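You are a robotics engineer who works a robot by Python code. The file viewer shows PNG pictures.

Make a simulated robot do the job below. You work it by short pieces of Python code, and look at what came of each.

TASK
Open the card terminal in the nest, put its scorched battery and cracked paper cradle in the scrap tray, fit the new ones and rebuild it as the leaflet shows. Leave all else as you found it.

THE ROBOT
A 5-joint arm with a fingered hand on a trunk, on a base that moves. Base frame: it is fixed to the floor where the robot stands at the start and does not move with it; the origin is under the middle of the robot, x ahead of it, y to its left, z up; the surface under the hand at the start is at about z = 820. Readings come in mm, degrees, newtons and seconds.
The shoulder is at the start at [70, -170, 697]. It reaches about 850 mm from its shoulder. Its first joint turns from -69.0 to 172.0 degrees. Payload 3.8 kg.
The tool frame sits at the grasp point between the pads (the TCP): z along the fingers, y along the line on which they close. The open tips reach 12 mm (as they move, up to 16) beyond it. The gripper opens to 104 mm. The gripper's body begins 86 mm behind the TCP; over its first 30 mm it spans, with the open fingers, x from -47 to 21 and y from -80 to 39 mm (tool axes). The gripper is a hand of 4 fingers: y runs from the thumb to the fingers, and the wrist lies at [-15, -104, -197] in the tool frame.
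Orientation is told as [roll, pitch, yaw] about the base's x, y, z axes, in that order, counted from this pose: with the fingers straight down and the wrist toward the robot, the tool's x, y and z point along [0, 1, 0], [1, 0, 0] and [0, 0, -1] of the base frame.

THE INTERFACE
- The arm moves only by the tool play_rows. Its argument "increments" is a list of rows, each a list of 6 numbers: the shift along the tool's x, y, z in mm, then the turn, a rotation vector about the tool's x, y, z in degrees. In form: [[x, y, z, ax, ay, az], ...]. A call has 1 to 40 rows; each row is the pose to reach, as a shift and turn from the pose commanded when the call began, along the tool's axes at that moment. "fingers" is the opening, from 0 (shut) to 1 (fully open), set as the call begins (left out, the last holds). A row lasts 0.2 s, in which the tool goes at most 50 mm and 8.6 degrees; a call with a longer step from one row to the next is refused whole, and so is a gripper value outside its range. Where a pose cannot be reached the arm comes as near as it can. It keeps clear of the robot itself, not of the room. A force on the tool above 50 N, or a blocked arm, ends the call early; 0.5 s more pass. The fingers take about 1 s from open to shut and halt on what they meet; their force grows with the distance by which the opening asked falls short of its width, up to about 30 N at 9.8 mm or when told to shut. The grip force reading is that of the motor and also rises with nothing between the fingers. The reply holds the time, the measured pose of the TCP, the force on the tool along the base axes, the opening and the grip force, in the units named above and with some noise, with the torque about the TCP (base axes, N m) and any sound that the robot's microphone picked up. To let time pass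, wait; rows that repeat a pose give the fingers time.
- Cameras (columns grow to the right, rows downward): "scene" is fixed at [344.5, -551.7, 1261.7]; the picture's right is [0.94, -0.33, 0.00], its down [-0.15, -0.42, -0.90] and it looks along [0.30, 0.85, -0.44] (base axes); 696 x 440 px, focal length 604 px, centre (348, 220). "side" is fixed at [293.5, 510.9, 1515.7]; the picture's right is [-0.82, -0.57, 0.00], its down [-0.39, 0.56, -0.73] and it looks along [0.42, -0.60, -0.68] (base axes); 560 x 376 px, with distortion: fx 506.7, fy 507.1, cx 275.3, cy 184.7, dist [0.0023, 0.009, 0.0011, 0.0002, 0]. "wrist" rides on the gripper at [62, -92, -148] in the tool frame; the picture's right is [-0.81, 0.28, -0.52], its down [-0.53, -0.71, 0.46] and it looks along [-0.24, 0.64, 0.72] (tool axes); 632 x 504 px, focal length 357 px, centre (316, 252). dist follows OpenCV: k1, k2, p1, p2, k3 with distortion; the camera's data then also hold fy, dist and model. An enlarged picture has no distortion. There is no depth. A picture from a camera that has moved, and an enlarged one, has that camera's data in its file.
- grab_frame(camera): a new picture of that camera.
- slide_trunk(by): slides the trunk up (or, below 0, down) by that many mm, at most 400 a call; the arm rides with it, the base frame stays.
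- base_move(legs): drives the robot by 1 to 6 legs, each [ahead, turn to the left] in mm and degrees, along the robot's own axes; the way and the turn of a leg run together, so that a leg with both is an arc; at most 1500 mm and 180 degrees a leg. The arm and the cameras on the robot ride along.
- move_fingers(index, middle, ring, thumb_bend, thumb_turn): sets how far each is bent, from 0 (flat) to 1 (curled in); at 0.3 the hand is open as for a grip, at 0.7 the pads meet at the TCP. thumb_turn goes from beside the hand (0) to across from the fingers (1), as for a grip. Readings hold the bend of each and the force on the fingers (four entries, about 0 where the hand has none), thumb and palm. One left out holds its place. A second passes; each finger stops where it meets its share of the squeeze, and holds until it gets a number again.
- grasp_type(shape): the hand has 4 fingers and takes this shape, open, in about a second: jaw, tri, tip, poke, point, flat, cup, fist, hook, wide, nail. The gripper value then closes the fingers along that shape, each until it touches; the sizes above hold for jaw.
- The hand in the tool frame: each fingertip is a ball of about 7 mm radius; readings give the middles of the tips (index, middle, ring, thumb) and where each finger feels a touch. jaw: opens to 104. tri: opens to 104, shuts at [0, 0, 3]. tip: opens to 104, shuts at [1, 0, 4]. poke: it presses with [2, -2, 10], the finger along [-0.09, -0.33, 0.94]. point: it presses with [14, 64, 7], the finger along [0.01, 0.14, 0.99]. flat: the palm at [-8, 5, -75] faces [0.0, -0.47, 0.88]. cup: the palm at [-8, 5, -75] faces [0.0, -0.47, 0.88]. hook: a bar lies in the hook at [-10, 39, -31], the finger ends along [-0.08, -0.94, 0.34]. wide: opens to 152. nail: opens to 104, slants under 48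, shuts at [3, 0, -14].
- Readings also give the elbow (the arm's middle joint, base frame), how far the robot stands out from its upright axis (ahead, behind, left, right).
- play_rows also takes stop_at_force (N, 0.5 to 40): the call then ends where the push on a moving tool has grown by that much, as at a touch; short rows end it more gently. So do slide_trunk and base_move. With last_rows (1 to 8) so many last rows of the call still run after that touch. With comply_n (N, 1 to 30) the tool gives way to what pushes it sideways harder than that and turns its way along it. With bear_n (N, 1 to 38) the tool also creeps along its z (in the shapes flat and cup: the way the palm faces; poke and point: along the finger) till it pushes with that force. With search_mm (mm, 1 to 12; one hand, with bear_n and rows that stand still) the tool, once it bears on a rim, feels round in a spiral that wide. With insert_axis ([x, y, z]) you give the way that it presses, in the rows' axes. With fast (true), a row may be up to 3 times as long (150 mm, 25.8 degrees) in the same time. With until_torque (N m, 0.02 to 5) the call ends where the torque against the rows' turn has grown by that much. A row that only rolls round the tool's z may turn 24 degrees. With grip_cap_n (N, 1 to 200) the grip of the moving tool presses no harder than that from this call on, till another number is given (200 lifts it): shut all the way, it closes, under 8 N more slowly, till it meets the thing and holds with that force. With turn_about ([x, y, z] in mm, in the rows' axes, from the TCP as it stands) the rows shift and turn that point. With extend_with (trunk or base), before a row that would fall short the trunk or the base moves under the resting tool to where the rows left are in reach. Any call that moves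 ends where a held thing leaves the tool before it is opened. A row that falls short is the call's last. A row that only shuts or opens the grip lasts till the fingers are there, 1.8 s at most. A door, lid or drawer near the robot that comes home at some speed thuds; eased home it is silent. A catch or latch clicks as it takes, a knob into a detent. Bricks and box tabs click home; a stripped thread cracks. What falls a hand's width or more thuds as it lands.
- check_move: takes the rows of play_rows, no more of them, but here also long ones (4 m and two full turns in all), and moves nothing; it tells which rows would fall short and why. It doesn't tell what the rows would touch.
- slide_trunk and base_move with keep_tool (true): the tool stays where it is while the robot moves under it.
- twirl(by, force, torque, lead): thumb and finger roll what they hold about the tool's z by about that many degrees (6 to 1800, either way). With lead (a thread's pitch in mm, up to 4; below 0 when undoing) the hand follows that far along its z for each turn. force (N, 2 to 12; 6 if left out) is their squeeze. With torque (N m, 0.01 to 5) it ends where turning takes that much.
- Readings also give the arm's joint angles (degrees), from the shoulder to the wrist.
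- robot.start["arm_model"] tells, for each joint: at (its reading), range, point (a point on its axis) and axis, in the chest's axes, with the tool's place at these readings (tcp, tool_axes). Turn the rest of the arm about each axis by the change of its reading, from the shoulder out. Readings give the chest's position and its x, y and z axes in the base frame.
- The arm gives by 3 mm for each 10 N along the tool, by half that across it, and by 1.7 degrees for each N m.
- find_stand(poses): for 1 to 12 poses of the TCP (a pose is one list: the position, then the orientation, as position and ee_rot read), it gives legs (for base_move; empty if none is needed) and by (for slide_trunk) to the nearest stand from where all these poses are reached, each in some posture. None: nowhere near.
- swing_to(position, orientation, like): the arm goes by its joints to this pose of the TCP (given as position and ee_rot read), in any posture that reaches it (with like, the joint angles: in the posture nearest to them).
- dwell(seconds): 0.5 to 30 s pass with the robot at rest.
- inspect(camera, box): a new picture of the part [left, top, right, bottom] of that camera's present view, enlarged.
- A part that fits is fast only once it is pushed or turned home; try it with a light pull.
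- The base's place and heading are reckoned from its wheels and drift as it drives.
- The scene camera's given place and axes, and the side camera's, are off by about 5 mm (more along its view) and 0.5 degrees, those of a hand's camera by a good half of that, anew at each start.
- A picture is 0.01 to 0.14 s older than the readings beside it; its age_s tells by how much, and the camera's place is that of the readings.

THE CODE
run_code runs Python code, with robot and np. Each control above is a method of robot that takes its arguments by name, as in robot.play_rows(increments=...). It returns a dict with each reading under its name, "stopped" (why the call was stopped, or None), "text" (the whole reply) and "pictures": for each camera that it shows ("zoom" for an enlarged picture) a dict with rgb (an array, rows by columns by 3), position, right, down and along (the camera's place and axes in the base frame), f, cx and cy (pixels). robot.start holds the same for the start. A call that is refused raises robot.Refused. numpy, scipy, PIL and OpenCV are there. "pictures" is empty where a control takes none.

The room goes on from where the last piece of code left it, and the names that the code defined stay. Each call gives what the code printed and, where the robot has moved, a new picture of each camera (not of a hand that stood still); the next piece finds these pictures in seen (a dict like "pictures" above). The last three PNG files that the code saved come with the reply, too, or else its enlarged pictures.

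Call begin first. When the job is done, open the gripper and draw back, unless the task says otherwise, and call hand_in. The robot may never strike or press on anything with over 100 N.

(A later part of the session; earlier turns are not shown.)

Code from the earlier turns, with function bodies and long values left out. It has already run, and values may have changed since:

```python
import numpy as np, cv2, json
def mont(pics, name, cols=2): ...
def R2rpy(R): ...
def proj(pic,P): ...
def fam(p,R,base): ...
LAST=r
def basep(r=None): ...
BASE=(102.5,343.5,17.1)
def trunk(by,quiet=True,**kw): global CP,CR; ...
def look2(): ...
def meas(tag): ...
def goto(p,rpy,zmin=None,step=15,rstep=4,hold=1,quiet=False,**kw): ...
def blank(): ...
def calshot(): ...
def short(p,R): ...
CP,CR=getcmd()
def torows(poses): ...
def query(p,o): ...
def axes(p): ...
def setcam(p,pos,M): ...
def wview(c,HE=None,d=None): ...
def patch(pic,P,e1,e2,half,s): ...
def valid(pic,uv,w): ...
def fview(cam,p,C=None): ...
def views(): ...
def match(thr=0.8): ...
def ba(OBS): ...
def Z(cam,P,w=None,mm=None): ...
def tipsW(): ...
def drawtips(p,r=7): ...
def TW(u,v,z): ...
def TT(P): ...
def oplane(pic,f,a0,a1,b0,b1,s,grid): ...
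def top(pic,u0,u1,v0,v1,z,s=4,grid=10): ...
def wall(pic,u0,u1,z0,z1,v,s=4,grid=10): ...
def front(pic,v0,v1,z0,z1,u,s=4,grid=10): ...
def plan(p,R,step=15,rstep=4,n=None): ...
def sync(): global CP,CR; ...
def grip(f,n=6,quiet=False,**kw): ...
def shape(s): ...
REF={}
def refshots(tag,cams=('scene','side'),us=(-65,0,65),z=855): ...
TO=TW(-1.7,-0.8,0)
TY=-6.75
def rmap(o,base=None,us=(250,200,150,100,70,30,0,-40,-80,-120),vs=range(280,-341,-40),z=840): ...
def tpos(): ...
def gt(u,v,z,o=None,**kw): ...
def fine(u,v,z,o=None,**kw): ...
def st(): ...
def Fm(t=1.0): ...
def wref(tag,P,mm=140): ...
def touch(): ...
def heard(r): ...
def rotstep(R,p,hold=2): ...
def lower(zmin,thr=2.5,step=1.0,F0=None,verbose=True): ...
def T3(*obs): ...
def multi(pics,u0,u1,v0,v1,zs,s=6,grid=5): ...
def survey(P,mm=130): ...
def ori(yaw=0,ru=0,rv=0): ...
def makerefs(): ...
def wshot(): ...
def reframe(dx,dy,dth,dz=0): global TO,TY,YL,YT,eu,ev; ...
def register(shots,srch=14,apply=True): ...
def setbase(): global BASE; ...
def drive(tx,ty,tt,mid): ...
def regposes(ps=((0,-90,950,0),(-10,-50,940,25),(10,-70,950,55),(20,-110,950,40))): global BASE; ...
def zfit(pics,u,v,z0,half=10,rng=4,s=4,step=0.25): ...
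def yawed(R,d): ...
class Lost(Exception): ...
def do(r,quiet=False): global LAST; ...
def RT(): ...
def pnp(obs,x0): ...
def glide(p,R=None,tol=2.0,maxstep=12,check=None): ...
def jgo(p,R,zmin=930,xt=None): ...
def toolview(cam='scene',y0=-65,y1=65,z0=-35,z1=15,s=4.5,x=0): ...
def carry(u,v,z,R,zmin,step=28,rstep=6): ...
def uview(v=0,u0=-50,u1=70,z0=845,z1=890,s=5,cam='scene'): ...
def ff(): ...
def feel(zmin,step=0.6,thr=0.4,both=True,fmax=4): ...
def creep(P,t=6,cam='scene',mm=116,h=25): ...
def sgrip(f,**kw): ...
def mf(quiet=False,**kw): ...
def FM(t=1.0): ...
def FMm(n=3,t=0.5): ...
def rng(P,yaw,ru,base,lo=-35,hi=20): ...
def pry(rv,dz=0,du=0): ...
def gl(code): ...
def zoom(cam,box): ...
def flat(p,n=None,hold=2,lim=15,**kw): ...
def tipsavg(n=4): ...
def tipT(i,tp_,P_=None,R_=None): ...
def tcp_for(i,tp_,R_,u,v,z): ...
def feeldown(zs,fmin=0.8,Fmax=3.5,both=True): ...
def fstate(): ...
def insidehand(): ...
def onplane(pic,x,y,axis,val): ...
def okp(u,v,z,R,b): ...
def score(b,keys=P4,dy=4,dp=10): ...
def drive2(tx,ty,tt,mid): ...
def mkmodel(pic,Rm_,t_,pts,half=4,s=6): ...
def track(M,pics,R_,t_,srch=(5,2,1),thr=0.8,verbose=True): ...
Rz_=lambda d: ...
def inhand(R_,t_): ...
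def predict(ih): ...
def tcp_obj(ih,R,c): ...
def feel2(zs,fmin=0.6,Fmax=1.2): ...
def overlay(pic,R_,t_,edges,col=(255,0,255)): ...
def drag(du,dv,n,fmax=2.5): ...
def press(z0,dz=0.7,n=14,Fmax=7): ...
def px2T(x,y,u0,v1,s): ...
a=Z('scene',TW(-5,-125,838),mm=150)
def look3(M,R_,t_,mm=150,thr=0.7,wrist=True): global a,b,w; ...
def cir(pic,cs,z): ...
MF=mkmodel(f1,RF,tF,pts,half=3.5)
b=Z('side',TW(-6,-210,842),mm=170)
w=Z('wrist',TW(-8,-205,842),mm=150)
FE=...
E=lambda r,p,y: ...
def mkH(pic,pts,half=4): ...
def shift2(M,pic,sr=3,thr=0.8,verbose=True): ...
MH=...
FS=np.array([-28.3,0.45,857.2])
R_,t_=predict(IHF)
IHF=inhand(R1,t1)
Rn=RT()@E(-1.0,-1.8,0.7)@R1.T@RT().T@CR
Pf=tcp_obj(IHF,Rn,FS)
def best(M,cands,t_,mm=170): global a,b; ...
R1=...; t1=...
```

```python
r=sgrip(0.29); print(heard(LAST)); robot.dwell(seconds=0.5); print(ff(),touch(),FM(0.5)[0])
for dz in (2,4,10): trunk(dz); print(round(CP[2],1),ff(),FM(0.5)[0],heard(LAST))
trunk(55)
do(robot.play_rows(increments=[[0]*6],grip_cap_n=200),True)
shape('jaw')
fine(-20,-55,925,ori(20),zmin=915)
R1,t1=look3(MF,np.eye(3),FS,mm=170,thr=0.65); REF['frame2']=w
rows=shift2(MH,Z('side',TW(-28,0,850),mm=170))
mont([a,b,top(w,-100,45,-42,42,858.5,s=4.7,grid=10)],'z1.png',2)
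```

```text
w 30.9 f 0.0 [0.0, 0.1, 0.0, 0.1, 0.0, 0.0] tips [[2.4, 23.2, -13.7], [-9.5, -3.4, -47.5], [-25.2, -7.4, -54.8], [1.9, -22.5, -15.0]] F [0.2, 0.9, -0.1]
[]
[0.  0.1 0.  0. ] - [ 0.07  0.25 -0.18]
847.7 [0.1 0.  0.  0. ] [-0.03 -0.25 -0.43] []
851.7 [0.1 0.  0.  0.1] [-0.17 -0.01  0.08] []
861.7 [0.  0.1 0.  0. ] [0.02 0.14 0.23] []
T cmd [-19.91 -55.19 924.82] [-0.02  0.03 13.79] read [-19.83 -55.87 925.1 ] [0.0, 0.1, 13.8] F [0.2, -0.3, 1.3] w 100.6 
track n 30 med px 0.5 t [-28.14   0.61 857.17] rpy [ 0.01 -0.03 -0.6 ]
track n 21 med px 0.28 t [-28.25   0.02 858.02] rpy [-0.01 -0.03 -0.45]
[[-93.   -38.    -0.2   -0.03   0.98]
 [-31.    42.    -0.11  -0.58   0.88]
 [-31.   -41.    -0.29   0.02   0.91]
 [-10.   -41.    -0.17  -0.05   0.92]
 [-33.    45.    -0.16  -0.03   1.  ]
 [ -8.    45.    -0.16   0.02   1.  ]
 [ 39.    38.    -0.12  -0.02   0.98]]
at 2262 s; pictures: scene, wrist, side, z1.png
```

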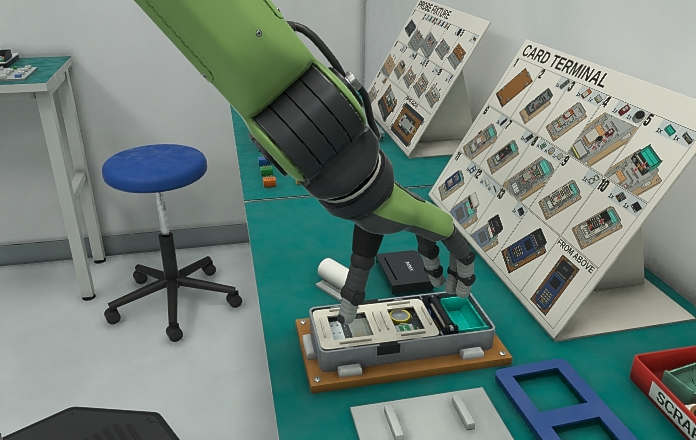

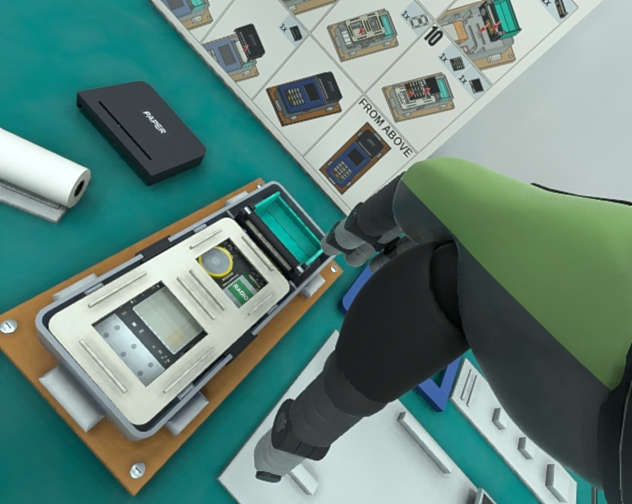

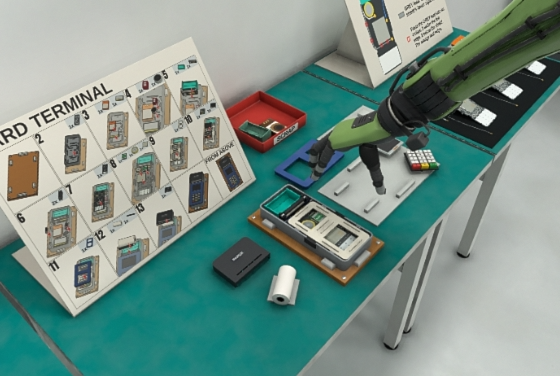

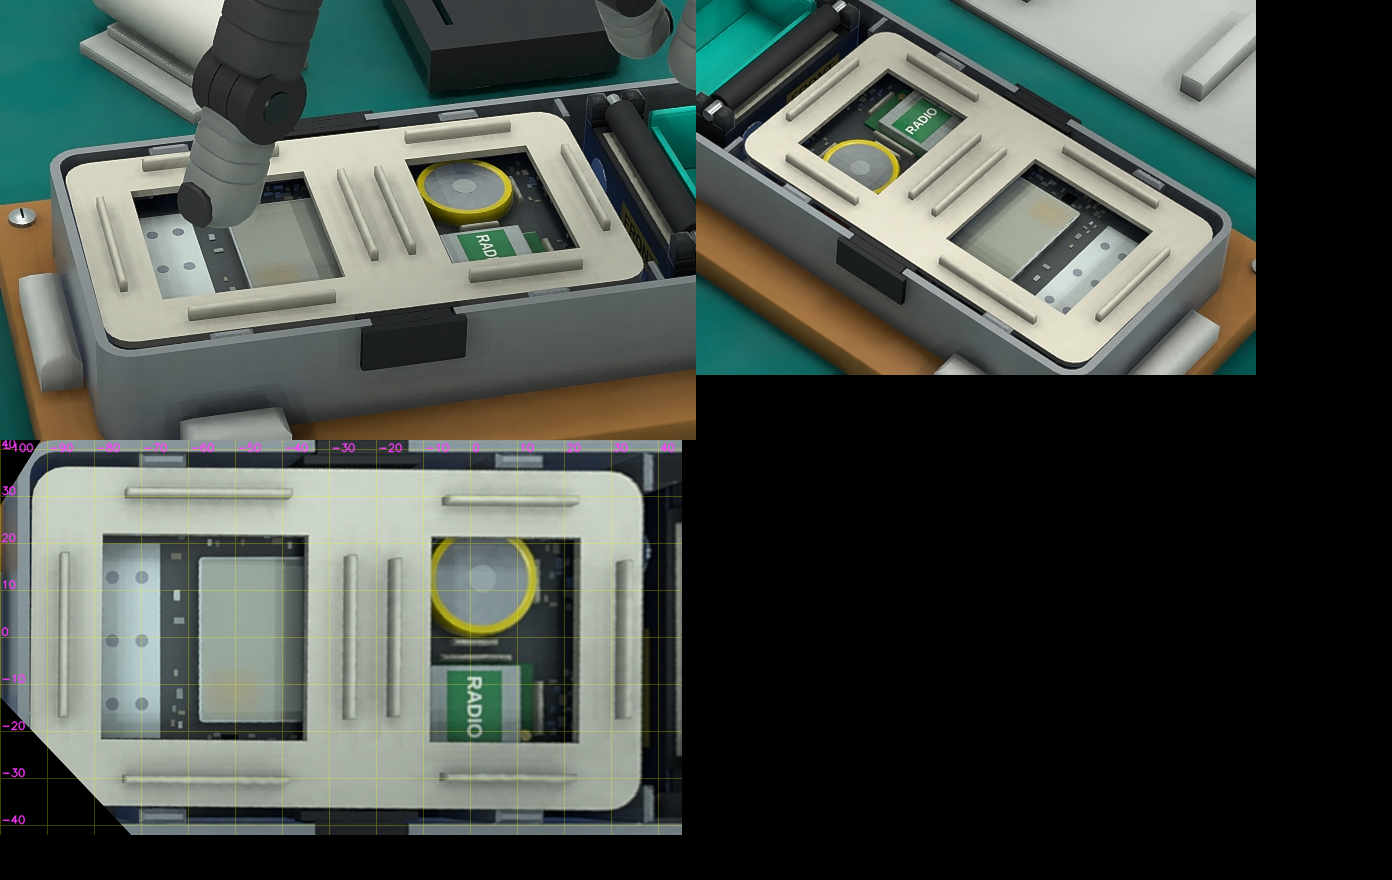

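```python
P5={'kp':(-46.2,-295.1,844,45,0),'ks':(-56.5,0.4,868,90,0),'dp':(33.5,-294.9,829,0,0),'ds':(7.3,-0.4,852,0,0),'cp':(127,-141,832,2.5,0),'cs':(-28,0,866,90,0)}
def score2(b,PP,dy=3,dp=8):
    res={}
    for k,(u,v,z,y,p) in PP.items():
        ok=0; hs=[]
        for du,dv,dyy,dpp in [(0,0,0,0),(dp,0,0,0),(-dp,0,0,0),(0,dp,0,0),(0,-dp,0,0),(0,0,dy,0),(0,0,-dy,0),(0,0,0,2),(0,0,0,-2)]:
            x=fam(TW(u+du,v+dv,z),ori(y+dyy,0,p+dpp),b)
            if x is not None: ok+=1; hs.append(x[5])
        res[k]=(ok,round(np.ptp(hs)) if hs else None)
    return res
for bx in (70,100,130):
  for by in (180,210,240,270,300):
    for bt in (0,5,10,15,20):
        s=score2((bx,by,bt),P5)
        if min(v[0] for v in s.values())>=8: print((bx,by,bt),s)
print('old',score2((129.4,238.7,10),P5))
```

```text
(70, 270, 5) {'kp': (9, 26), 'ks': (9, 29), 'dp': (9, 19), 'ds': (9, 31), 'cp': (9, 30), 'cs': (9, 52)}
(70, 270, 10) {'kp': (9, 23), 'ks': (9, 18), 'dp': (9, 18), 'ds': (8, 22), 'cp': (9, 21), 'cs': (9, 24)}
(70, 270, 15) {'kp': (9, 21), 'ks': (9, 14), 'dp': (9, 17), 'ds': (9, 19), 'cp': (9, 16), 'cs': (9, 17)}
(70, 270, 20) {'kp': (9, 23), 'ks': (9, 12), 'dp': (9, 18), 'ds': (9, 15), 'cp': (9, 15), 'cs': (9, 14)}
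(70, 300, 5) {'kp': (9, 42), 'ks': (9, 26), 'dp': (9, 23), 'ds': (9, 24), 'cp': (9, 30), 'cs': (9, 41)}
(70, 300, 10) {'kp': (9, 36), 'ks': (9, 18), 'dp': (9, 21), 'ds': (9, 19), 'cp': (9, 22), 'cs': (9, 23)}
(70, 300, 15) {'kp': (9, 38), 'ks': (9, 15), 'dp': (9, 21), 'ds': (9, 16), 'cp': (9, 17), 'cs': (9, 18)}
(70, 300, 20) {'kp': (9, 46), 'ks': (9, 12), 'dp': (9, 21), 'ds': (9, 11), 'cp': (9, 17), 'cs': (9, 15)}
(100, 240, 10) {'kp': (9, 16), 'ks': (9, 15), 'dp': (9, 14), 'ds': (8, 24), 'cp': (9, 17), 'cs': (9, 19)}
(100, 240, 15) {'kp': (9, 15), 'ks': (9, 11), 'dp': (9, 15), 'ds': (8, 22), 'cp': (9, 12), 'cs': (9, 14)}
(100, 240, 20) {'kp': (9, 15), 'ks': (9, 9), 'dp': (9, 15), 'ds': (9, 18), 'cp': (9, 11), 'cs': (9, 11)}
(100, 270, 5) {'kp': (9, 20), 'ks': (9, 20), 'dp': (9, 16), 'ds': (9, 25), 'cp': (9, 22), 'cs': (9, 28)}
(100, 270, 10) {'kp': (9, 18), 'ks': (9, 15), 'dp': (9, 16), 'ds': (9, 21), 'cp': (9, 16), 'cs': (9, 18)}
(100, 270, 15) {'kp': (9, 18), 'ks': (9, 12), 'dp': (9, 16), 'ds': (9, 18), 'cp': (9, 13), 'cs': (9, 14)}
(100, 270, 20) {'kp': (9, 20), 'ks': (9, 10), 'dp': (9, 16), 'ds': (9, 12), 'cp': (9, 13), 'cs': (9, 12)}
(100, 300, 0) {'kp': (9, 34), 'ks': (9, 33), 'dp': (9, 21), 'ds': (9, 25), 'cp': (9, 32), 'cs': (8, 55)}
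(100, 300, 5) {'kp': (9, 27), 'ks': (9, 20), 'dp': (9, 19), 'ds': (9, 21), 'cp': (9, 22), 'cs': (9, 26)}
(100, 300, 10) {'kp': (9, 26), 'ks': (9, 15), 'dp': (9, 18), 'ds': (9, 18), 'cp': (9, 16), 'cs': (9, 18)}
(100, 300, 15) {'kp': (9, 28), 'ks': (9, 12), 'dp': (9, 18), 'ds': (9, 14), 'cp': (9, 15), 'cs': (9, 14)}
(100, 300, 20) {'kp': (9, 33), 'ks': (9, 10), 'dp': (9, 18), 'ds': (9, 7), 'cp': (9, 15), 'cs': (9, 12)}
(130, 210, 20) {'kp': (9, 12), 'ks': (9, 7), 'dp': (9, 14), 'ds': (9, 21), 'cp': (9, 9), 'cs': (9, 9)}
(130, 240, 5) {'kp': (9, 15), 'ks': (9, 17), 'dp': (9, 14), 'ds': (9, 29), 'cp': (9, 18), 'cs': (9, 22)}
(130, 240, 10) {'kp': (9, 13), 'ks': (9, 12), 'dp': (9, 14), 'ds': (9, 24), 'cp': (9, 12), 'cs': (9, 15)}
(130, 240, 15) {'kp': (9, 13), 'ks': (9, 9), 'dp': (9, 14), 'ds': (9, 20), 'cp': (9, 10), 'cs': (9, 11)}
(130, 240, 20) {'kp': (9, 14), 'ks': (9, 8), 'dp': (9, 14), 'ds': (9, 13), 'cp': (9, 11), 'cs': (9, 9)}
(130, 270, 0) {'kp': (9, 20), 'ks': (9, 25), 'dp': (9, 16), 'ds': (9, 27), 'cp': (9, 24), 'cs': (9, 38)}
(130, 270, 5) {'kp': (9, 17), 'ks': (9, 16), 'dp': (9, 15), 'ds': (9, 23), 'cp': (9, 17), 'cs': (9, 20)}
(130, 270, 10) {'kp': (9, 15), 'ks': (9, 12), 'dp': (9, 15), 'ds': (9, 20), 'cp': (9, 12), 'cs': (9, 14)}
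(130, 270, 15) {'kp': (9, 16), 'ks': (9, 10), 'dp': (9, 15), 'ds': (9, 15), 'cp': (9, 12), 'cs': (9, 12)}
(130, 270, 20) {'kp': (9, 18), 'ks': (9, 8), 'dp': (9, 15), 'ds': (9, 10), 'cp': (9, 12), 'cs': (9, 10)}
(130, 300, 0) {'kp': (9, 24), 'ks': (9, 22), 'dp': (9, 18), 'ds': (9, 22), 'cp': (9, 24), 'cs': (9, 31)}
(130, 300, 5) {'kp': (9, 21), 'ks': (9, 15), 'dp': (9, 17), 'ds': (9, 20), 'cp': (9, 17), 'cs': (9, 19)}
(130, 300, 10) {'kp': (9, 22), 'ks': (9, 12), 'dp': (9, 16), 'ds': (9, 16), 'cp': (9, 14), 'cs': (9, 15)}
(130, 300, 15) {'kp': (9, 24), 'ks': (9, 10), 'dp': (9, 16), 'ds': (9, 9), 'cp': (9, 13), 'cs': (9, 12)}
old {'kp': (9, 13), 'ks': (9, 12), 'dp': (9, 14), 'ds': (9, 24), 'cp': (9, 12), 'cs': (9, 15)}
at 2262 s; pictures: none, as the robot has not moved
```

```python
P6=dict(P5,rp=(-41,131.8,852,119.7,0),rs=(76,0.7,863.6,90,0),lp=(52,138,833,90,0),ls=(70,0,868,90,0))
for bx in (85,100,115,130):
  for by in (290,305,320,335,350):
    for bt in (12,16,20,24):
        s=score2((bx,by,bt),P6)
        if min(v[0] for v in s.values())>=9: print((bx,by,bt),{k:v[1] for k,v in s.items()})
```

```text
(85, 290, 20) {'kp': 30, 'ks': 11, 'dp': 18, 'ds': 11, 'cp': 15, 'cs': 13, 'rp': 16, 'rs': 32, 'lp': 30, 'ls': 29}
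(85, 290, 24) {'kp': 35, 'ks': 10, 'dp': 18, 'ds': 7, 'cp': 15, 'cs': 12, 'rp': 13, 'rs': 26, 'lp': 21, 'ls': 24}
(85, 305, 20) {'kp': 45, 'ks': 11, 'dp': 20, 'ds': 8, 'cp': 16, 'cs': 14, 'rp': 15, 'rs': 33, 'lp': 28, 'ls': 31}
(85, 305, 24) {'kp': 68, 'ks': 10, 'dp': 20, 'ds': 8, 'cp': 16, 'cs': 12, 'rp': 12, 'rs': 27, 'lp': 21, 'ls': 26}
(100, 290, 20) {'kp': 27, 'ks': 10, 'dp': 17, 'ds': 8, 'cp': 14, 'cs': 12, 'rp': 14, 'rs': 27, 'lp': 25, 'ls': 25}
(100, 305, 16) {'kp': 32, 'ks': 12, 'dp': 18, 'ds': 12, 'cp': 15, 'cs': 14, 'rp': 18, 'rs': 36, 'lp': 42, 'ls': 33}
(100, 305, 20) {'kp': 38, 'ks': 10, 'dp': 18, 'ds': 7, 'cp': 15, 'cs': 12, 'rp': 13, 'rs': 28, 'lp': 24, 'ls': 26}
(100, 320, 16) {'kp': 54, 'ks': 12, 'dp': 20, 'ds': 10, 'cp': 16, 'cs': 14, 'rp': 17, 'rs': 38, 'lp': 37, 'ls': 35}
(115, 290, 16) {'kp': 22, 'ks': 10, 'dp': 16, 'ds': 12, 'cp': 13, 'cs': 13, 'rp': 19, 'rs': 29, 'lp': 35, 'ls': 27}
(115, 290, 20) {'kp': 25, 'ks': 9, 'dp': 16, 'ds': 8, 'cp': 14, 'cs': 11, 'rp': 13, 'rs': 23, 'lp': 21, 'ls': 22}
(115, 305, 16) {'kp': 29, 'ks': 11, 'dp': 17, 'ds': 10, 'cp': 14, 'cs': 13, 'rp': 16, 'rs': 29, 'lp': 31, 'ls': 27}
(115, 320, 16) {'kp': 43, 'ks': 11, 'dp': 19, 'ds': 8, 'cp': 15, 'cs': 13, 'rp': 15, 'rs': 31, 'lp': 28, 'ls': 28}
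(130, 290, 16) {'kp': 21, 'ks': 10, 'dp': 16, 'ds': 9, 'cp': 13, 'cs': 11, 'rp': 18, 'rs': 24, 'lp': 27, 'ls': 23}
(130, 305, 16) {'kp': 27, 'ks': 10, 'dp': 16, 'ds': 8, 'cp': 14, 'cs': 12, 'rp': 15, 'rs': 25, 'lp': 25, 'ls': 23}
(130, 320, 12) {'kp': 32, 'ks': 11, 'dp': 18, 'ds': 11, 'cp': 15, 'cs': 14, 'rp': 19, 'rs': 34, 'lp': 48, 'ls': 31}
(130, 335, 12) {'kp': 53, 'ks': 12, 'dp': 19, 'ds': 9, 'cp': 16, 'cs': 14, 'rp': 17, 'rs': 35, 'lp': 39, 'ls': 32}
at 2262 s; pictures: none, as the robot has not moved
```

```python
gt(-10,40,1020,ori(20),zmin=930); st()
r=drive(112,292,20,60); print(r['stopped'],BASE)
bs=[]
for i in range(8): do(robot.dwell(seconds=0.5),True); bs.append(basep())
BASE=tuple(float(x) for x in np.mean(bs,0)); print(BASE,np.std(bs,0)); sync(); st()
sh=regposes(); register(sh); register(sh,srch=4); print(TO,TY); st()
```

```text
T cmd [ -10.     40.   1004.84] [ 0.    0.   13.81] read [ -10.18   39.73 1005.1 ] [0.0, 0.0, 13.8] F [0.0, 0.3, 0.0] w 100.6 
legs [-173.3   112.22]
position [595.5, -114.8, 1004.6] | ee_rot [0.1, -0.1, 12.0] | contact_force [-0.7, -0.9, 1.5] | moment [0.02, -0.03, 0.0] | width 100.6 | finger_force 0.2 | joint [-52.6, 81.5, 0.0, 88.2, 0.0, -2.9, 87.7] | chest [108.2, 286.0, 1484.5] | robot [112.0, 288.6, 20.1] | stopped None
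BASE (110.8, 289.8, 19.86464505868479) [(108.2, 286.0, np.float64(19.86464505868479))]
None (110.8, 289.8, 19.86464505868479)
(112.23749999999998, 287.04999999999995, 19.888389207149842) [0.37 0.1  0.  ]
T cmd [   9.69  -87.36 1004.23] [ 0.02  0.07 12.01] read [  10.06  -88.44 1003.2 ] [0.0, 0.0, 12.0] F [0.2, -0.1, -0.5] w 100.6 
BASE (113.0, 287.5875, 19.888145555424632)
register n 67 dx,dy,dth [-0.62 -2.84  0.4 ] median px 0.36
register n 66 dx,dy,dth [ 0.43 -0.69  0.16] median px 0.34
[597.84 -29.12   0.  ] -5.628722771812266
T cmd [  18.53 -106.58  949.96] [ 0.02 -0.05 33.82] read [  19.53 -107.78  949.6 ] [0.1, 0.0, 34.1] F [-0.2, 0.3, 0.4] w 100.6
at 2288 s; pictures: scene, wrist, side
```

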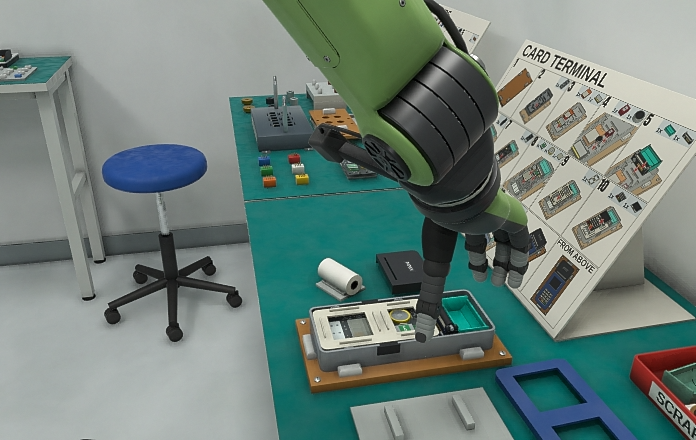

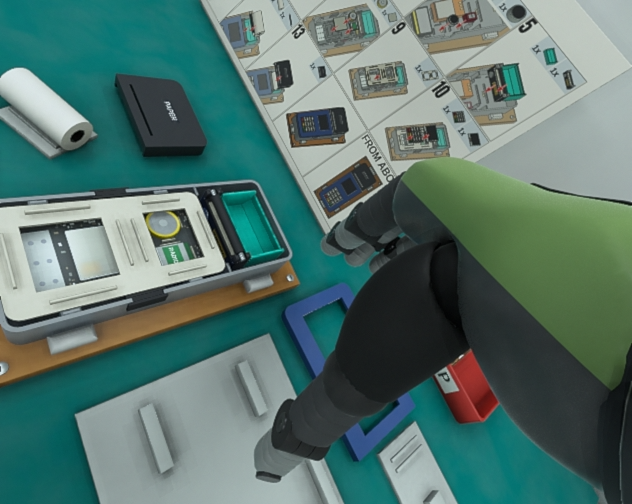

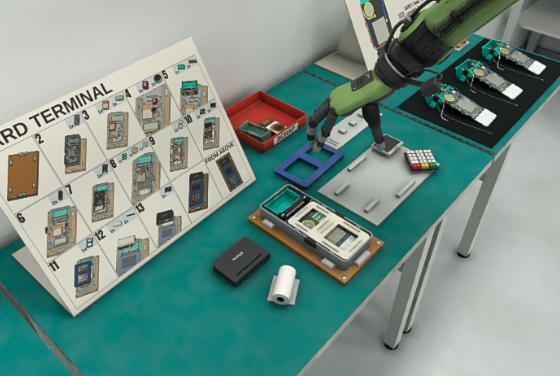

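```python
register(sh,srch=4); register(sh,srch=3); print(TO,TY)
fine(-20,-55,925,ori(20),zmin=915)
R1,t1=look3(MF,np.eye(3),FS,mm=170,thr=0.65)
fine(0,-45,925,ori(60),zmin=915)
R1,t1=look3(MF,np.eye(3),FS,mm=170,thr=0.65)
```

```text
register n 66 dx,dy,dth [-0.11  0.02 -0.01] median px 0.31
register n 66 dx,dy,dth [ 0.17 -0.16  0.05] median px 0.35
[597.89 -29.27   0.  ] -5.596266058665024
T cmd [-20.27 -54.85 925.  ] [ 0.02  0.03 14.4 ] read [-20.5  -54.19 925.8 ] [0.0, -0.2, 14.5] F [-1.0, -0.2, 0.5] w 100.6 
track n 29 med px 0.5 t [-28.13   0.62 857.17] rpy [ 0.02 -0.02 -0.61]
track n 20 med px 0.31 t [-29.46   2.96 857.86] rpy [ 0.15 -0.14 -1.08]
T cmd [  0.08 -44.94 925.14] [ 0.02 -0.01 54.41] read [ -1.29 -46.18 926.3 ] [-0.1, -0.1, 54.3] F [1.0, 0.0, -0.4] w 100.6 
track n 26 med px 0.49 t [-28.13   0.66 857.13] rpy [ 0.07 -0.02 -0.57]
track n 18 med px 0.42 t [-29.47   2.   859.06] rpy [ 0.47  0.16 -1.07]
at 2296 s; pictures: scene, wrist, side, 4621_zoom.png, 4622_zoom.png, 4623_zoom.png
```

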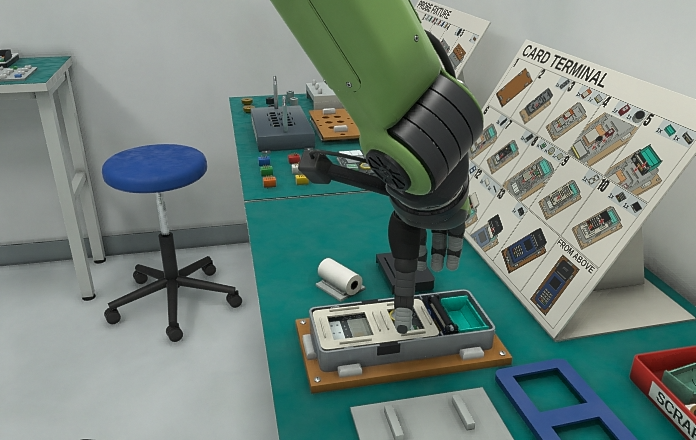

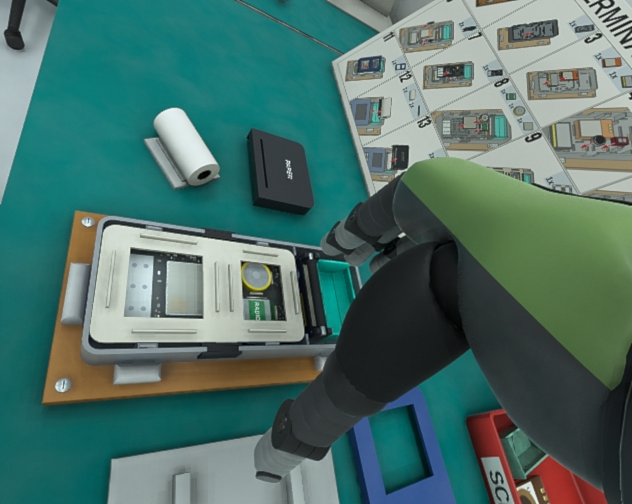

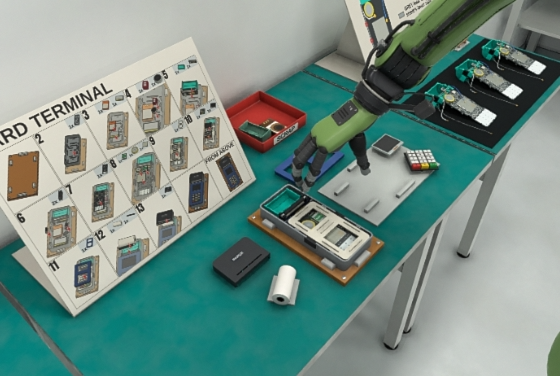

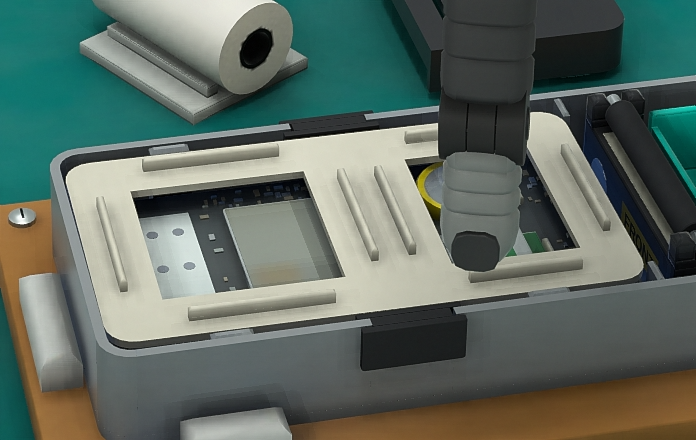

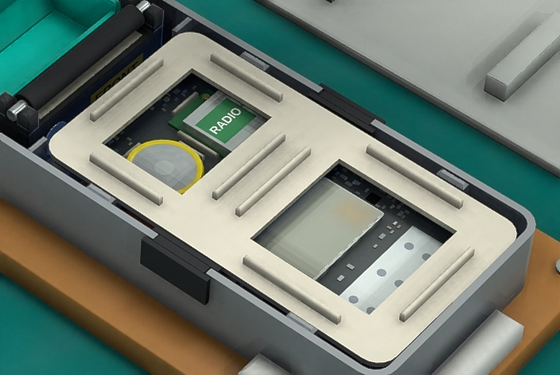

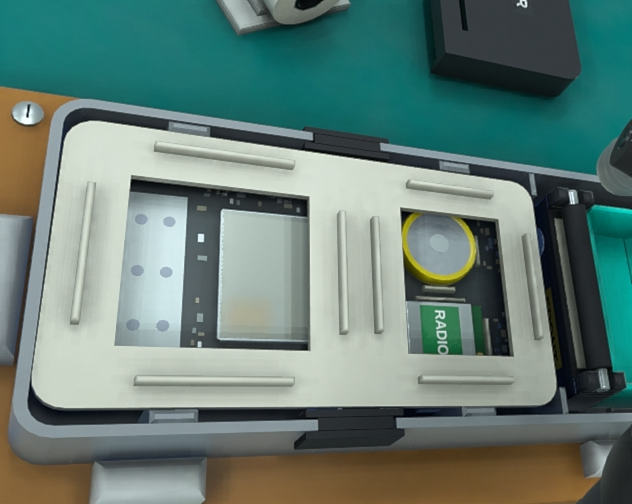

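```python
Pw=TW(-29.46,2.5,0); dth=-0.57
TOn=Pw-Rz_(TY+dth)@np.array([-28.2,0.3,0]); d=TOn-TO; print(d); reframe(d[0],d[1],dth); print(TO,TY)
fine(-30,-50,925,ori(5),zmin=915)
R1,t1=look3(MF,np.eye(3),FS,mm=170,thr=0.65)
fine(-30,-20,925,ori(85),zmin=915)
R1,t1=look3(MF,np.eye(3),FS,mm=170,thr=0.65)
fine(-30,-335,935,ori(20),zmin=925); k1=Z('wrist',TW(-46,-295,842),mm=120); e1_=Z('wrist',TW(33,-295,836),mm=110)
fine(-10,-330,935,ori(0),zmin=925); k2=Z('wrist',TW(-46,-295,842),mm=120); e2_=Z('wrist',TW(33,-295,836),mm=110)
mont([k1,e1_,k2,e2_],'z1.png',2)
```

```text
[-1.07  2.03  0.  ]
[596.82 -27.23   0.  ] -6.166266058665024
T cmd [-30.06 -49.78 925.  ] [ 0.02  0.03 -1.16] read [-28.93 -49.86 925.5 ] [0.1, 0.3, -0.9] F [-0.4, 0.8, 0.3] w 100.6 
track n 28 med px 0.46 t [-28.15   0.66 857.12] rpy [ 0.11 -0.02 -0.59]
track n 20 med px 0.11 t [-27.43   0.07 858.52] rpy [-0.08 -0.07 -0.55]
T cmd [-29.95 -20.04 925.  ] [ 0.02  0.03 78.84] read [-29.73 -21.08 926.4 ] [-0.2, 0.3, 78.6] F [-0.1, -1.3, 0.0] w 100.6 
track n 24 med px 0.46 t [-28.17   0.66 857.11] rpy [ 0.08 -0.02 -0.58]
track n 12 med px 0.31 t [-28.01  -0.61 858.44] rpy [ 0.3  -0.11 -0.55]
T cmd [ -30.09 -334.65  934.97] [-0.02 -0.01 13.84] read [ -28.39 -334.15  935.8 ] [0.1, 0.0, 14.1] F [-0.4, -0.6, 0.1] w 100.6 
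T cmd [  -9.82 -330.13  935.04] [ 0.02 -0.06 -6.17] read [ -10.42 -331.    935.3 ] [0.2, 0.0, -6.1] F [0.2, 0.2, -0.2] w 100.6
at 2321 s; pictures: scene, wrist, side, z1.png
```

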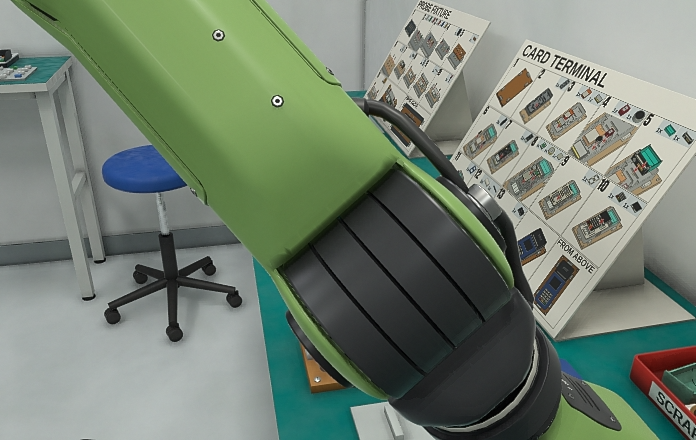

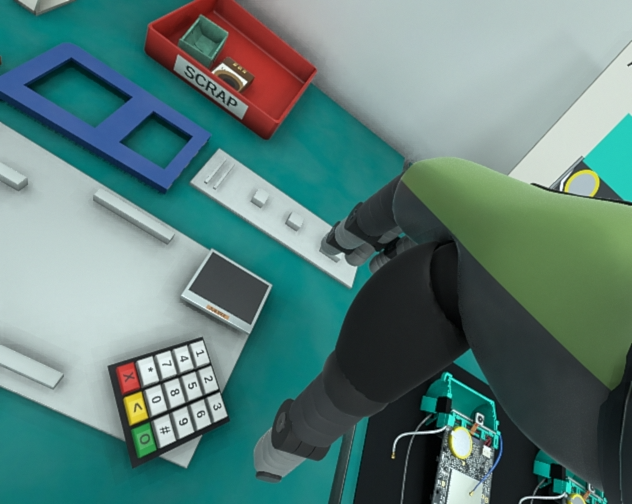

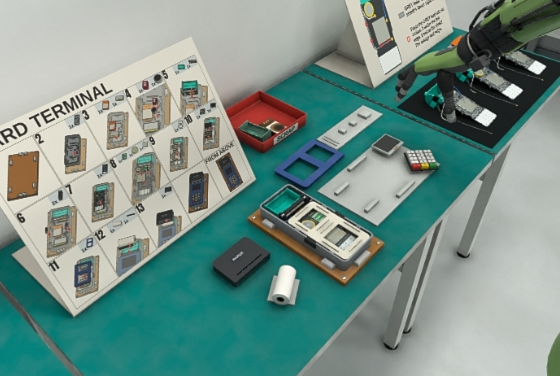

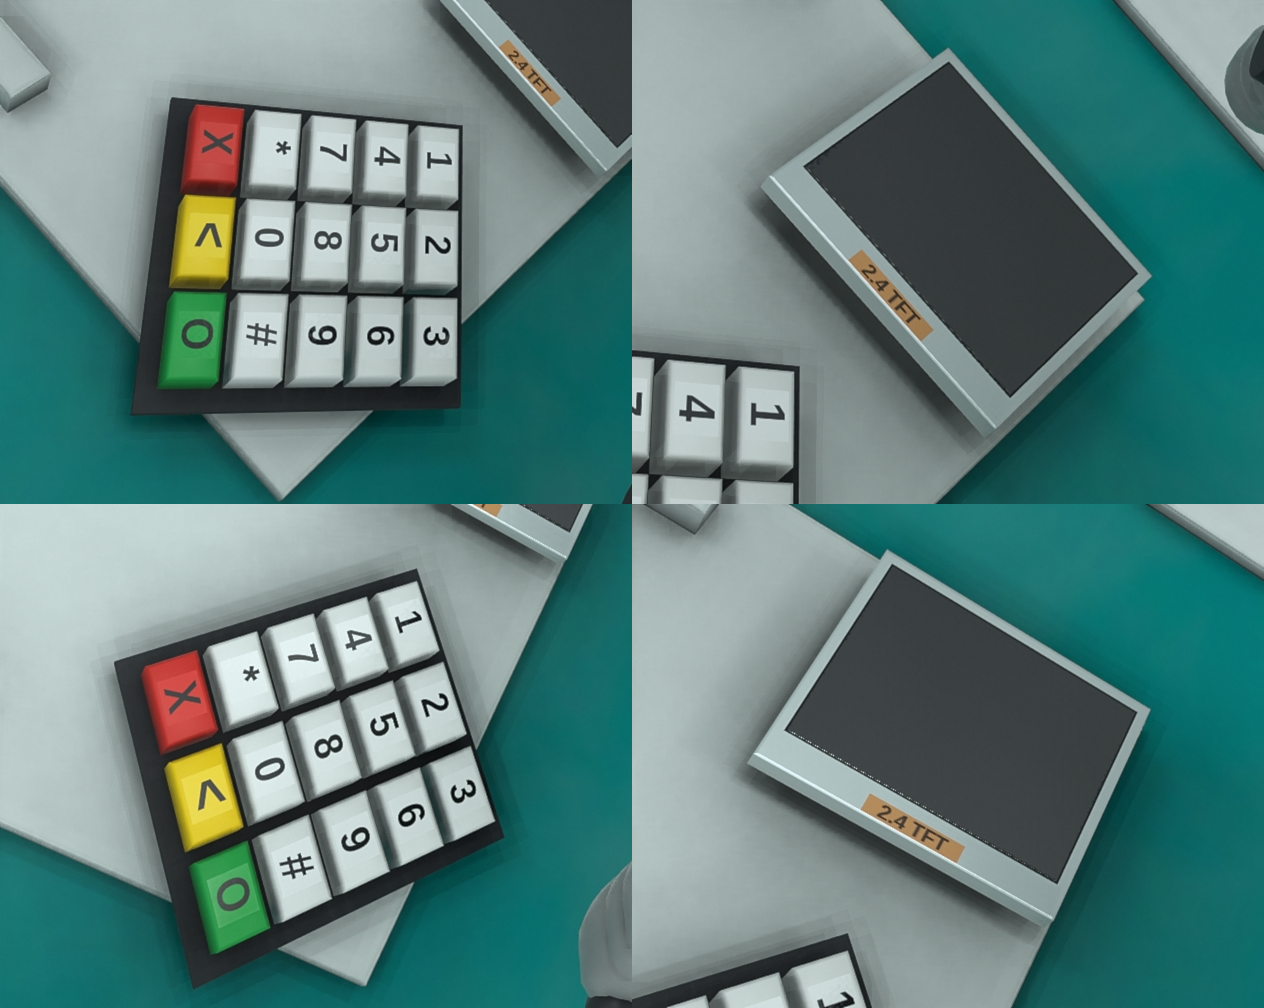

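```python
ks=Z('side',TW(-5,-295,840),mm=170)
for n,(x1,y1),(x2,y2) in [('FL',(171,98),(114,157)),('RL',(463,125),(417,65)),('RR',(461,408),(504,333)),('FR',(131,414),(192,484)),('8',(328,241),(329,242)),('X',(217,143),(182,191)),('3',(436,336),(463,287))]:
    print(n,T3((k1,x1,y1),(k2,x2,y2)))
for n,(x1,y1),(x2,y2) in [('dFL',(138,178),(122,250)),('dRL',(316,48),(255,45)),('dRR',(520,276),(519,206)),('dFR',(363,427),(423,414))]:
    print(n,T3((e1_,x1,y1),(e2_,x2,y2)))
mont([top(k1,-95,65,-345,-245,844,s=4.3,grid=10),top(k2,-95,65,-345,-245,844,s=4.3,grid=10),top(ks,-95,65,-345,-245,844,s=4.3,grid=10),ks],'z1.png',2)
```

```text
FL (array([ -46.1, -254.6,  839.4]), array([0.2, 0.2]))
RL (array([  -5.2, -294.2,  841.5]), array([0.2, 0.2]))
RR (array([ -43.8, -336. ,  839.2]), array([0.2, 0.2]))
FR (array([ -85.6, -296.1,  839.3]), array([0.1, 0.1]))
8 (array([ -45.2, -295.3,  848.4]), array([0.3, 0.3]))
X (array([ -47.9, -268. ,  846.7]), array([0.3, 0.3]))
3 (array([ -42. , -322.1,  848.7]), array([0.3, 0.3]))
dFL (array([  13. , -267.4,  841.6]), array([0.2, 0.2]))
dRL (array([  58.4, -266.9,  842.2]), array([0.3, 0.3]))
dRR (array([  57.7, -322.4,  843.6]), array([0.3, 0.3]))
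dFR (array([  12.6, -322.3,  843.8]), array([0.5, 0.5]))
at 2321 s; pictures: z1.png
```

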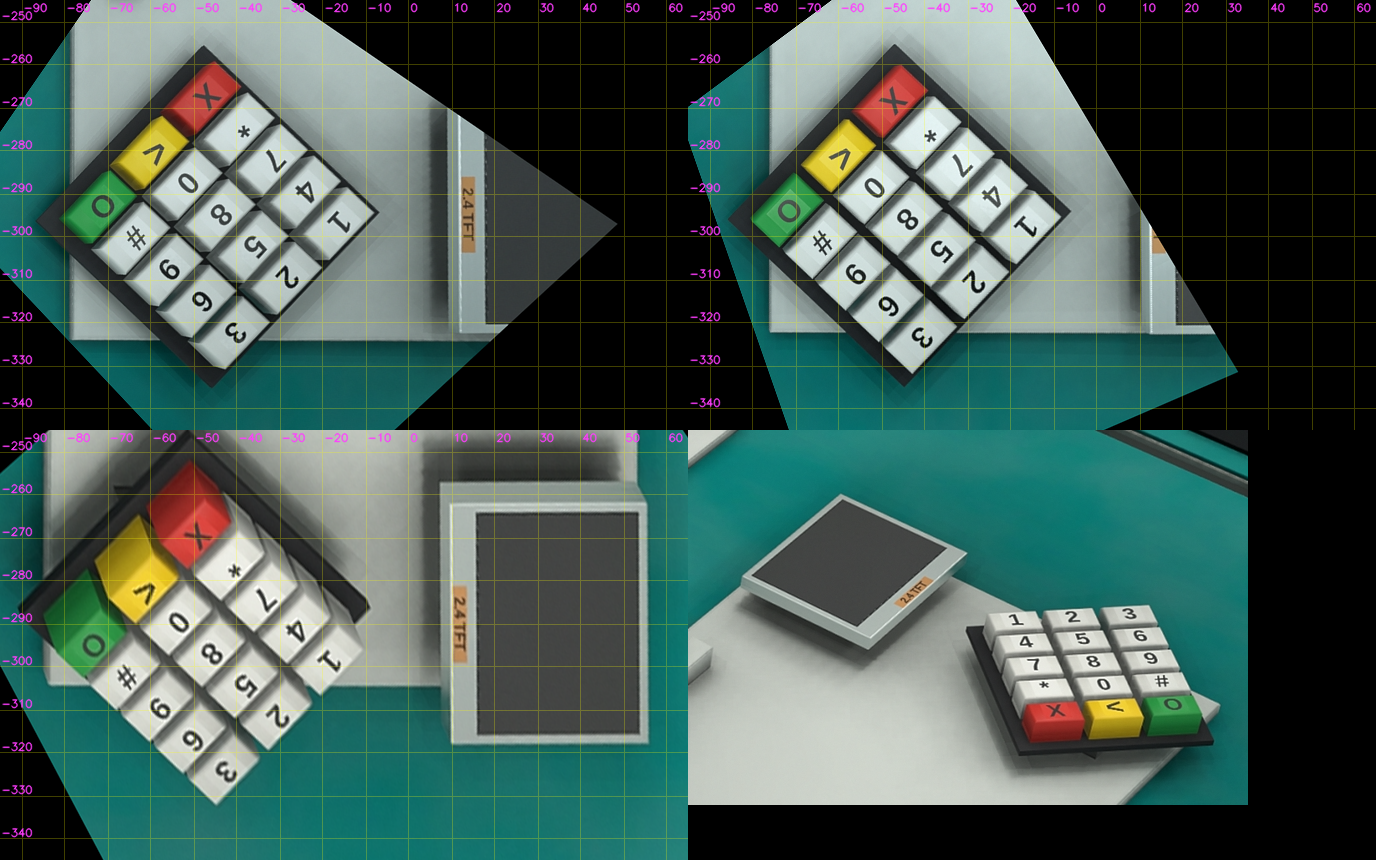

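```python
tK=np.array([-44.4,-295.4,845.7]); RK=Rz_(-43.9)
pts=[(x,y,0) for x in (-21,-10.5,0,10.5,21) for y in (-17,0,17)]
MK=mkmodel(k2,RK,tK,pts,half=3.0)
R1,t1=track(MK,[k1],RK,tK); track(MK,[ks],RK,tK+[-2,0,0],thr=0.7)
def topR(pic,R_,t_,hx_,hy_,s=8):
    xs=np.arange(-hx_,hx_,1/s); ys=np.arange(hy_,-hy_,-1/s); X,Y=np.meshgrid(xs,ys)
    P=(TO+(np.stack([X,Y,0*X],-1)@R_.T+t_)@RT().T); uv=proj(pic,P).astype(np.float32)-0.5
    im=cv2.remap(pic['rgb'],uv[...,0],uv[...,1],cv2.INTER_CUBIC)
    for g in range(-200,201,10):
        c=(255,0,255) if g==0 else (160,160,0)
        if abs(g)<hx_: cv2.line(im,(int((g+hx_)*s),0),(int((g+hx_)*s),im.shape[0]),c,1)
        if abs(g)<hy_: cv2.line(im,(0,int((hy_-g)*s)),(im.shape[1],int((hy_-g)*s)),c,1)
    return dict(rgb=im)
mont([topR(k2,RK,tK,36,36,6),topR(k2,RK,tK-[0,0,9],36,36,6),topR(k1,R1,t1-[0,0,9],36,36,6)],'z1.png',3)
do(robot.play_rows(increments=[[0]*6],grip_cap_n=200),True)
shape('tri'); sgrip(0.58,quiet=True); robot.dwell(seconds=1); tp=tipsavg(2); print(tp.round(1),LAST['width'])
```

```text
track n 15 med px 0.02 t [ -44.11 -294.55  845.25] rpy [  0.02  -0.02 -43.95]
track n 15 med px 0.01 t [ -47.08 -293.38  846.71] rpy [ -0.05   0.04 -43.97]
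[[  8.2  37.4   4.2]
 [ -9.3  36.9   3.5]
 [-25.   -6.8 -54.2]
 [  0.  -38.4   3. ]] 60.8
at 2326 s; pictures: scene, wrist, side, z1.png
```

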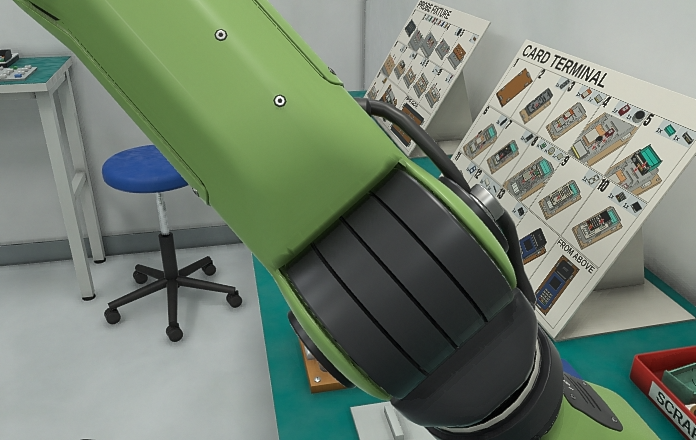

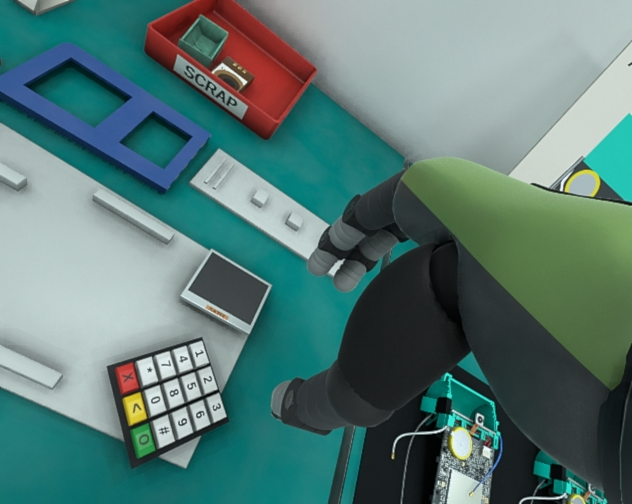

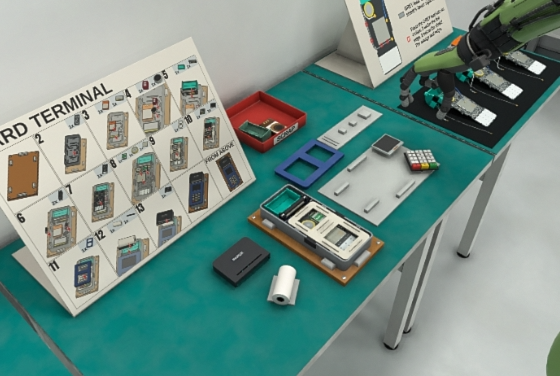

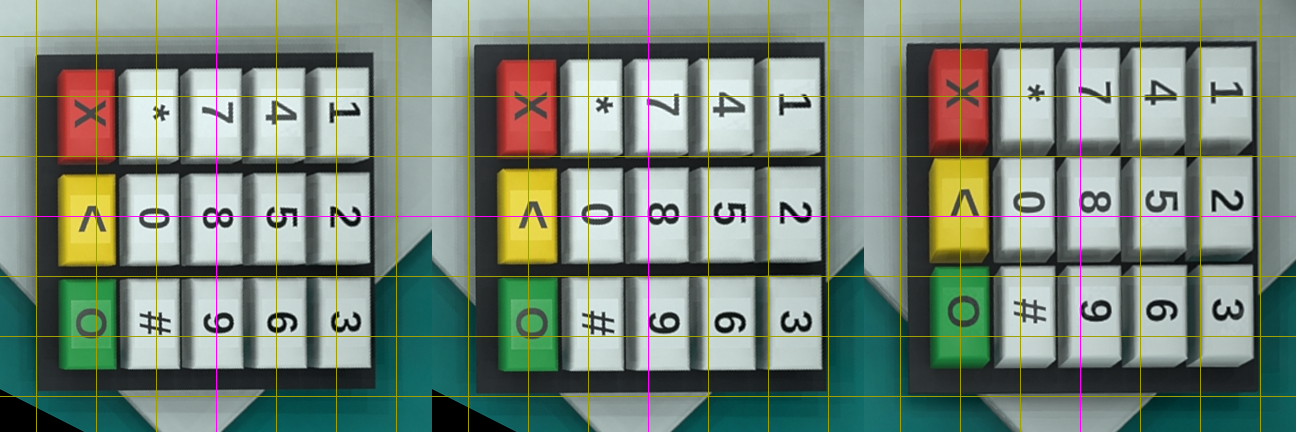

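```python
Rkp=yawed(ori(90,0.7),-43.9)
fine(-44.2,-295.1,862,Rkp,zmin=900)
w=Z('wrist',TW(*tK),mm=110)
try: track(MK,[w],RK,tK)
except Exception as e: print(e)
feel2([852,847,845.3,844.3])
r=grip(0,n=10,grip_cap_n=5); print(heard(r)); robot.dwell(seconds=0.7); F=FM(0.5)[0]; print(ff(),touch(),F,LAST['width'])
for dz in (1.5,2,3): trunk(dz); h_=heard(LAST); F=FM(0.5)[0]; print(round(CP[2],1),ff(),touch(),F,LAST['width'],h_)
b=Z('side',TW(-44,-295,850),mm=120); w=Z('wrist',TW(-44,-295,850),mm=110)
try: R1,t1=track(MK,[w],RK,tK+[0,0,6],thr=0.7); track(MK,[b],R1,t1+[-2,1,0],thr=0.7)
except Exception as e: print(e)
mont([b,w],'z1.png',2)
```

```text
T cmd [ -44.2  -294.58  862.43] [-0.09 -0.68 39.9 ] read [ -43.03 -295.5   862.9 ] [0.0, -0.6, 40.1] F [-0.7, 0.6, -0.2] w 60.8 
track n 13 med px 0.02 t [ -44.95 -295.25  846.  ] rpy [  0.16  -0.03 -43.74]
852.0 [0.  0.  0.  0.1] - [0.17 0.12 0.14] []
847.0 [0. 0. 0. 0.] - [ 0.02  0.02 -0.18] []
845.3 [0.  0.  0.1 0. ] - [-0.26 -0.17  0.13] []
844.3 [0.1 0.  0.  0.1] - [-0.11  0.07  0.23] []
w 45.9 f 5.3 [2.7, 3.0, 0.0, 0.0, 5.3, 0.0] tips [[8.5, 29.0, 4.3], [-7.4, 28.7, 4.2], [-24.5, -5.1, -64.3], [-0.4, -32.7, 2.5]] F [0.6, 0.0, 1.5]
[]
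[2.7 3.  0.  5.4]  [[9.5, 23.6, 4.3], [-8.6, 25.0, 6.7], -, [0.1, -27.0, 3.2]] [-0.32 -0.17  0.93] 45.9
845.8 [2.6 2.9 0.1 5.1]  [[9.3, 23.8, 4.9], [-8.0, 25.3, 6.7], -, [0.9, -26.7, 3.7]] [0.18 0.38 0.03] 45.9 []
847.8 [2.6 2.9 0.  5.3]  [[8.9, 24.2, 4.1], [-9.0, 24.9, 6.9], -, [0.0, -27.6, 3.5]] [-0.72 -0.12 -0.06] 45.9 []
850.8 [2.6 2.8 0.  5. ]  [[9.5, 24.3, 3.8], [-8.3, 24.8, 6.3], -, [0.8, -27.0, 3.6]] [ 0.22 -0.13 -0.39] 45.9 []
track n 11 med px 0.03 t [ -45.74 -295.17  851.57] rpy [ -0.06   0.13 -43.65]
track n 14 med px 0.03 t [ -47.21 -293.76  852.58] rpy [ -0.23   0.29 -43.75]
at 2348 s; pictures: scene, wrist, side, z1.png
```

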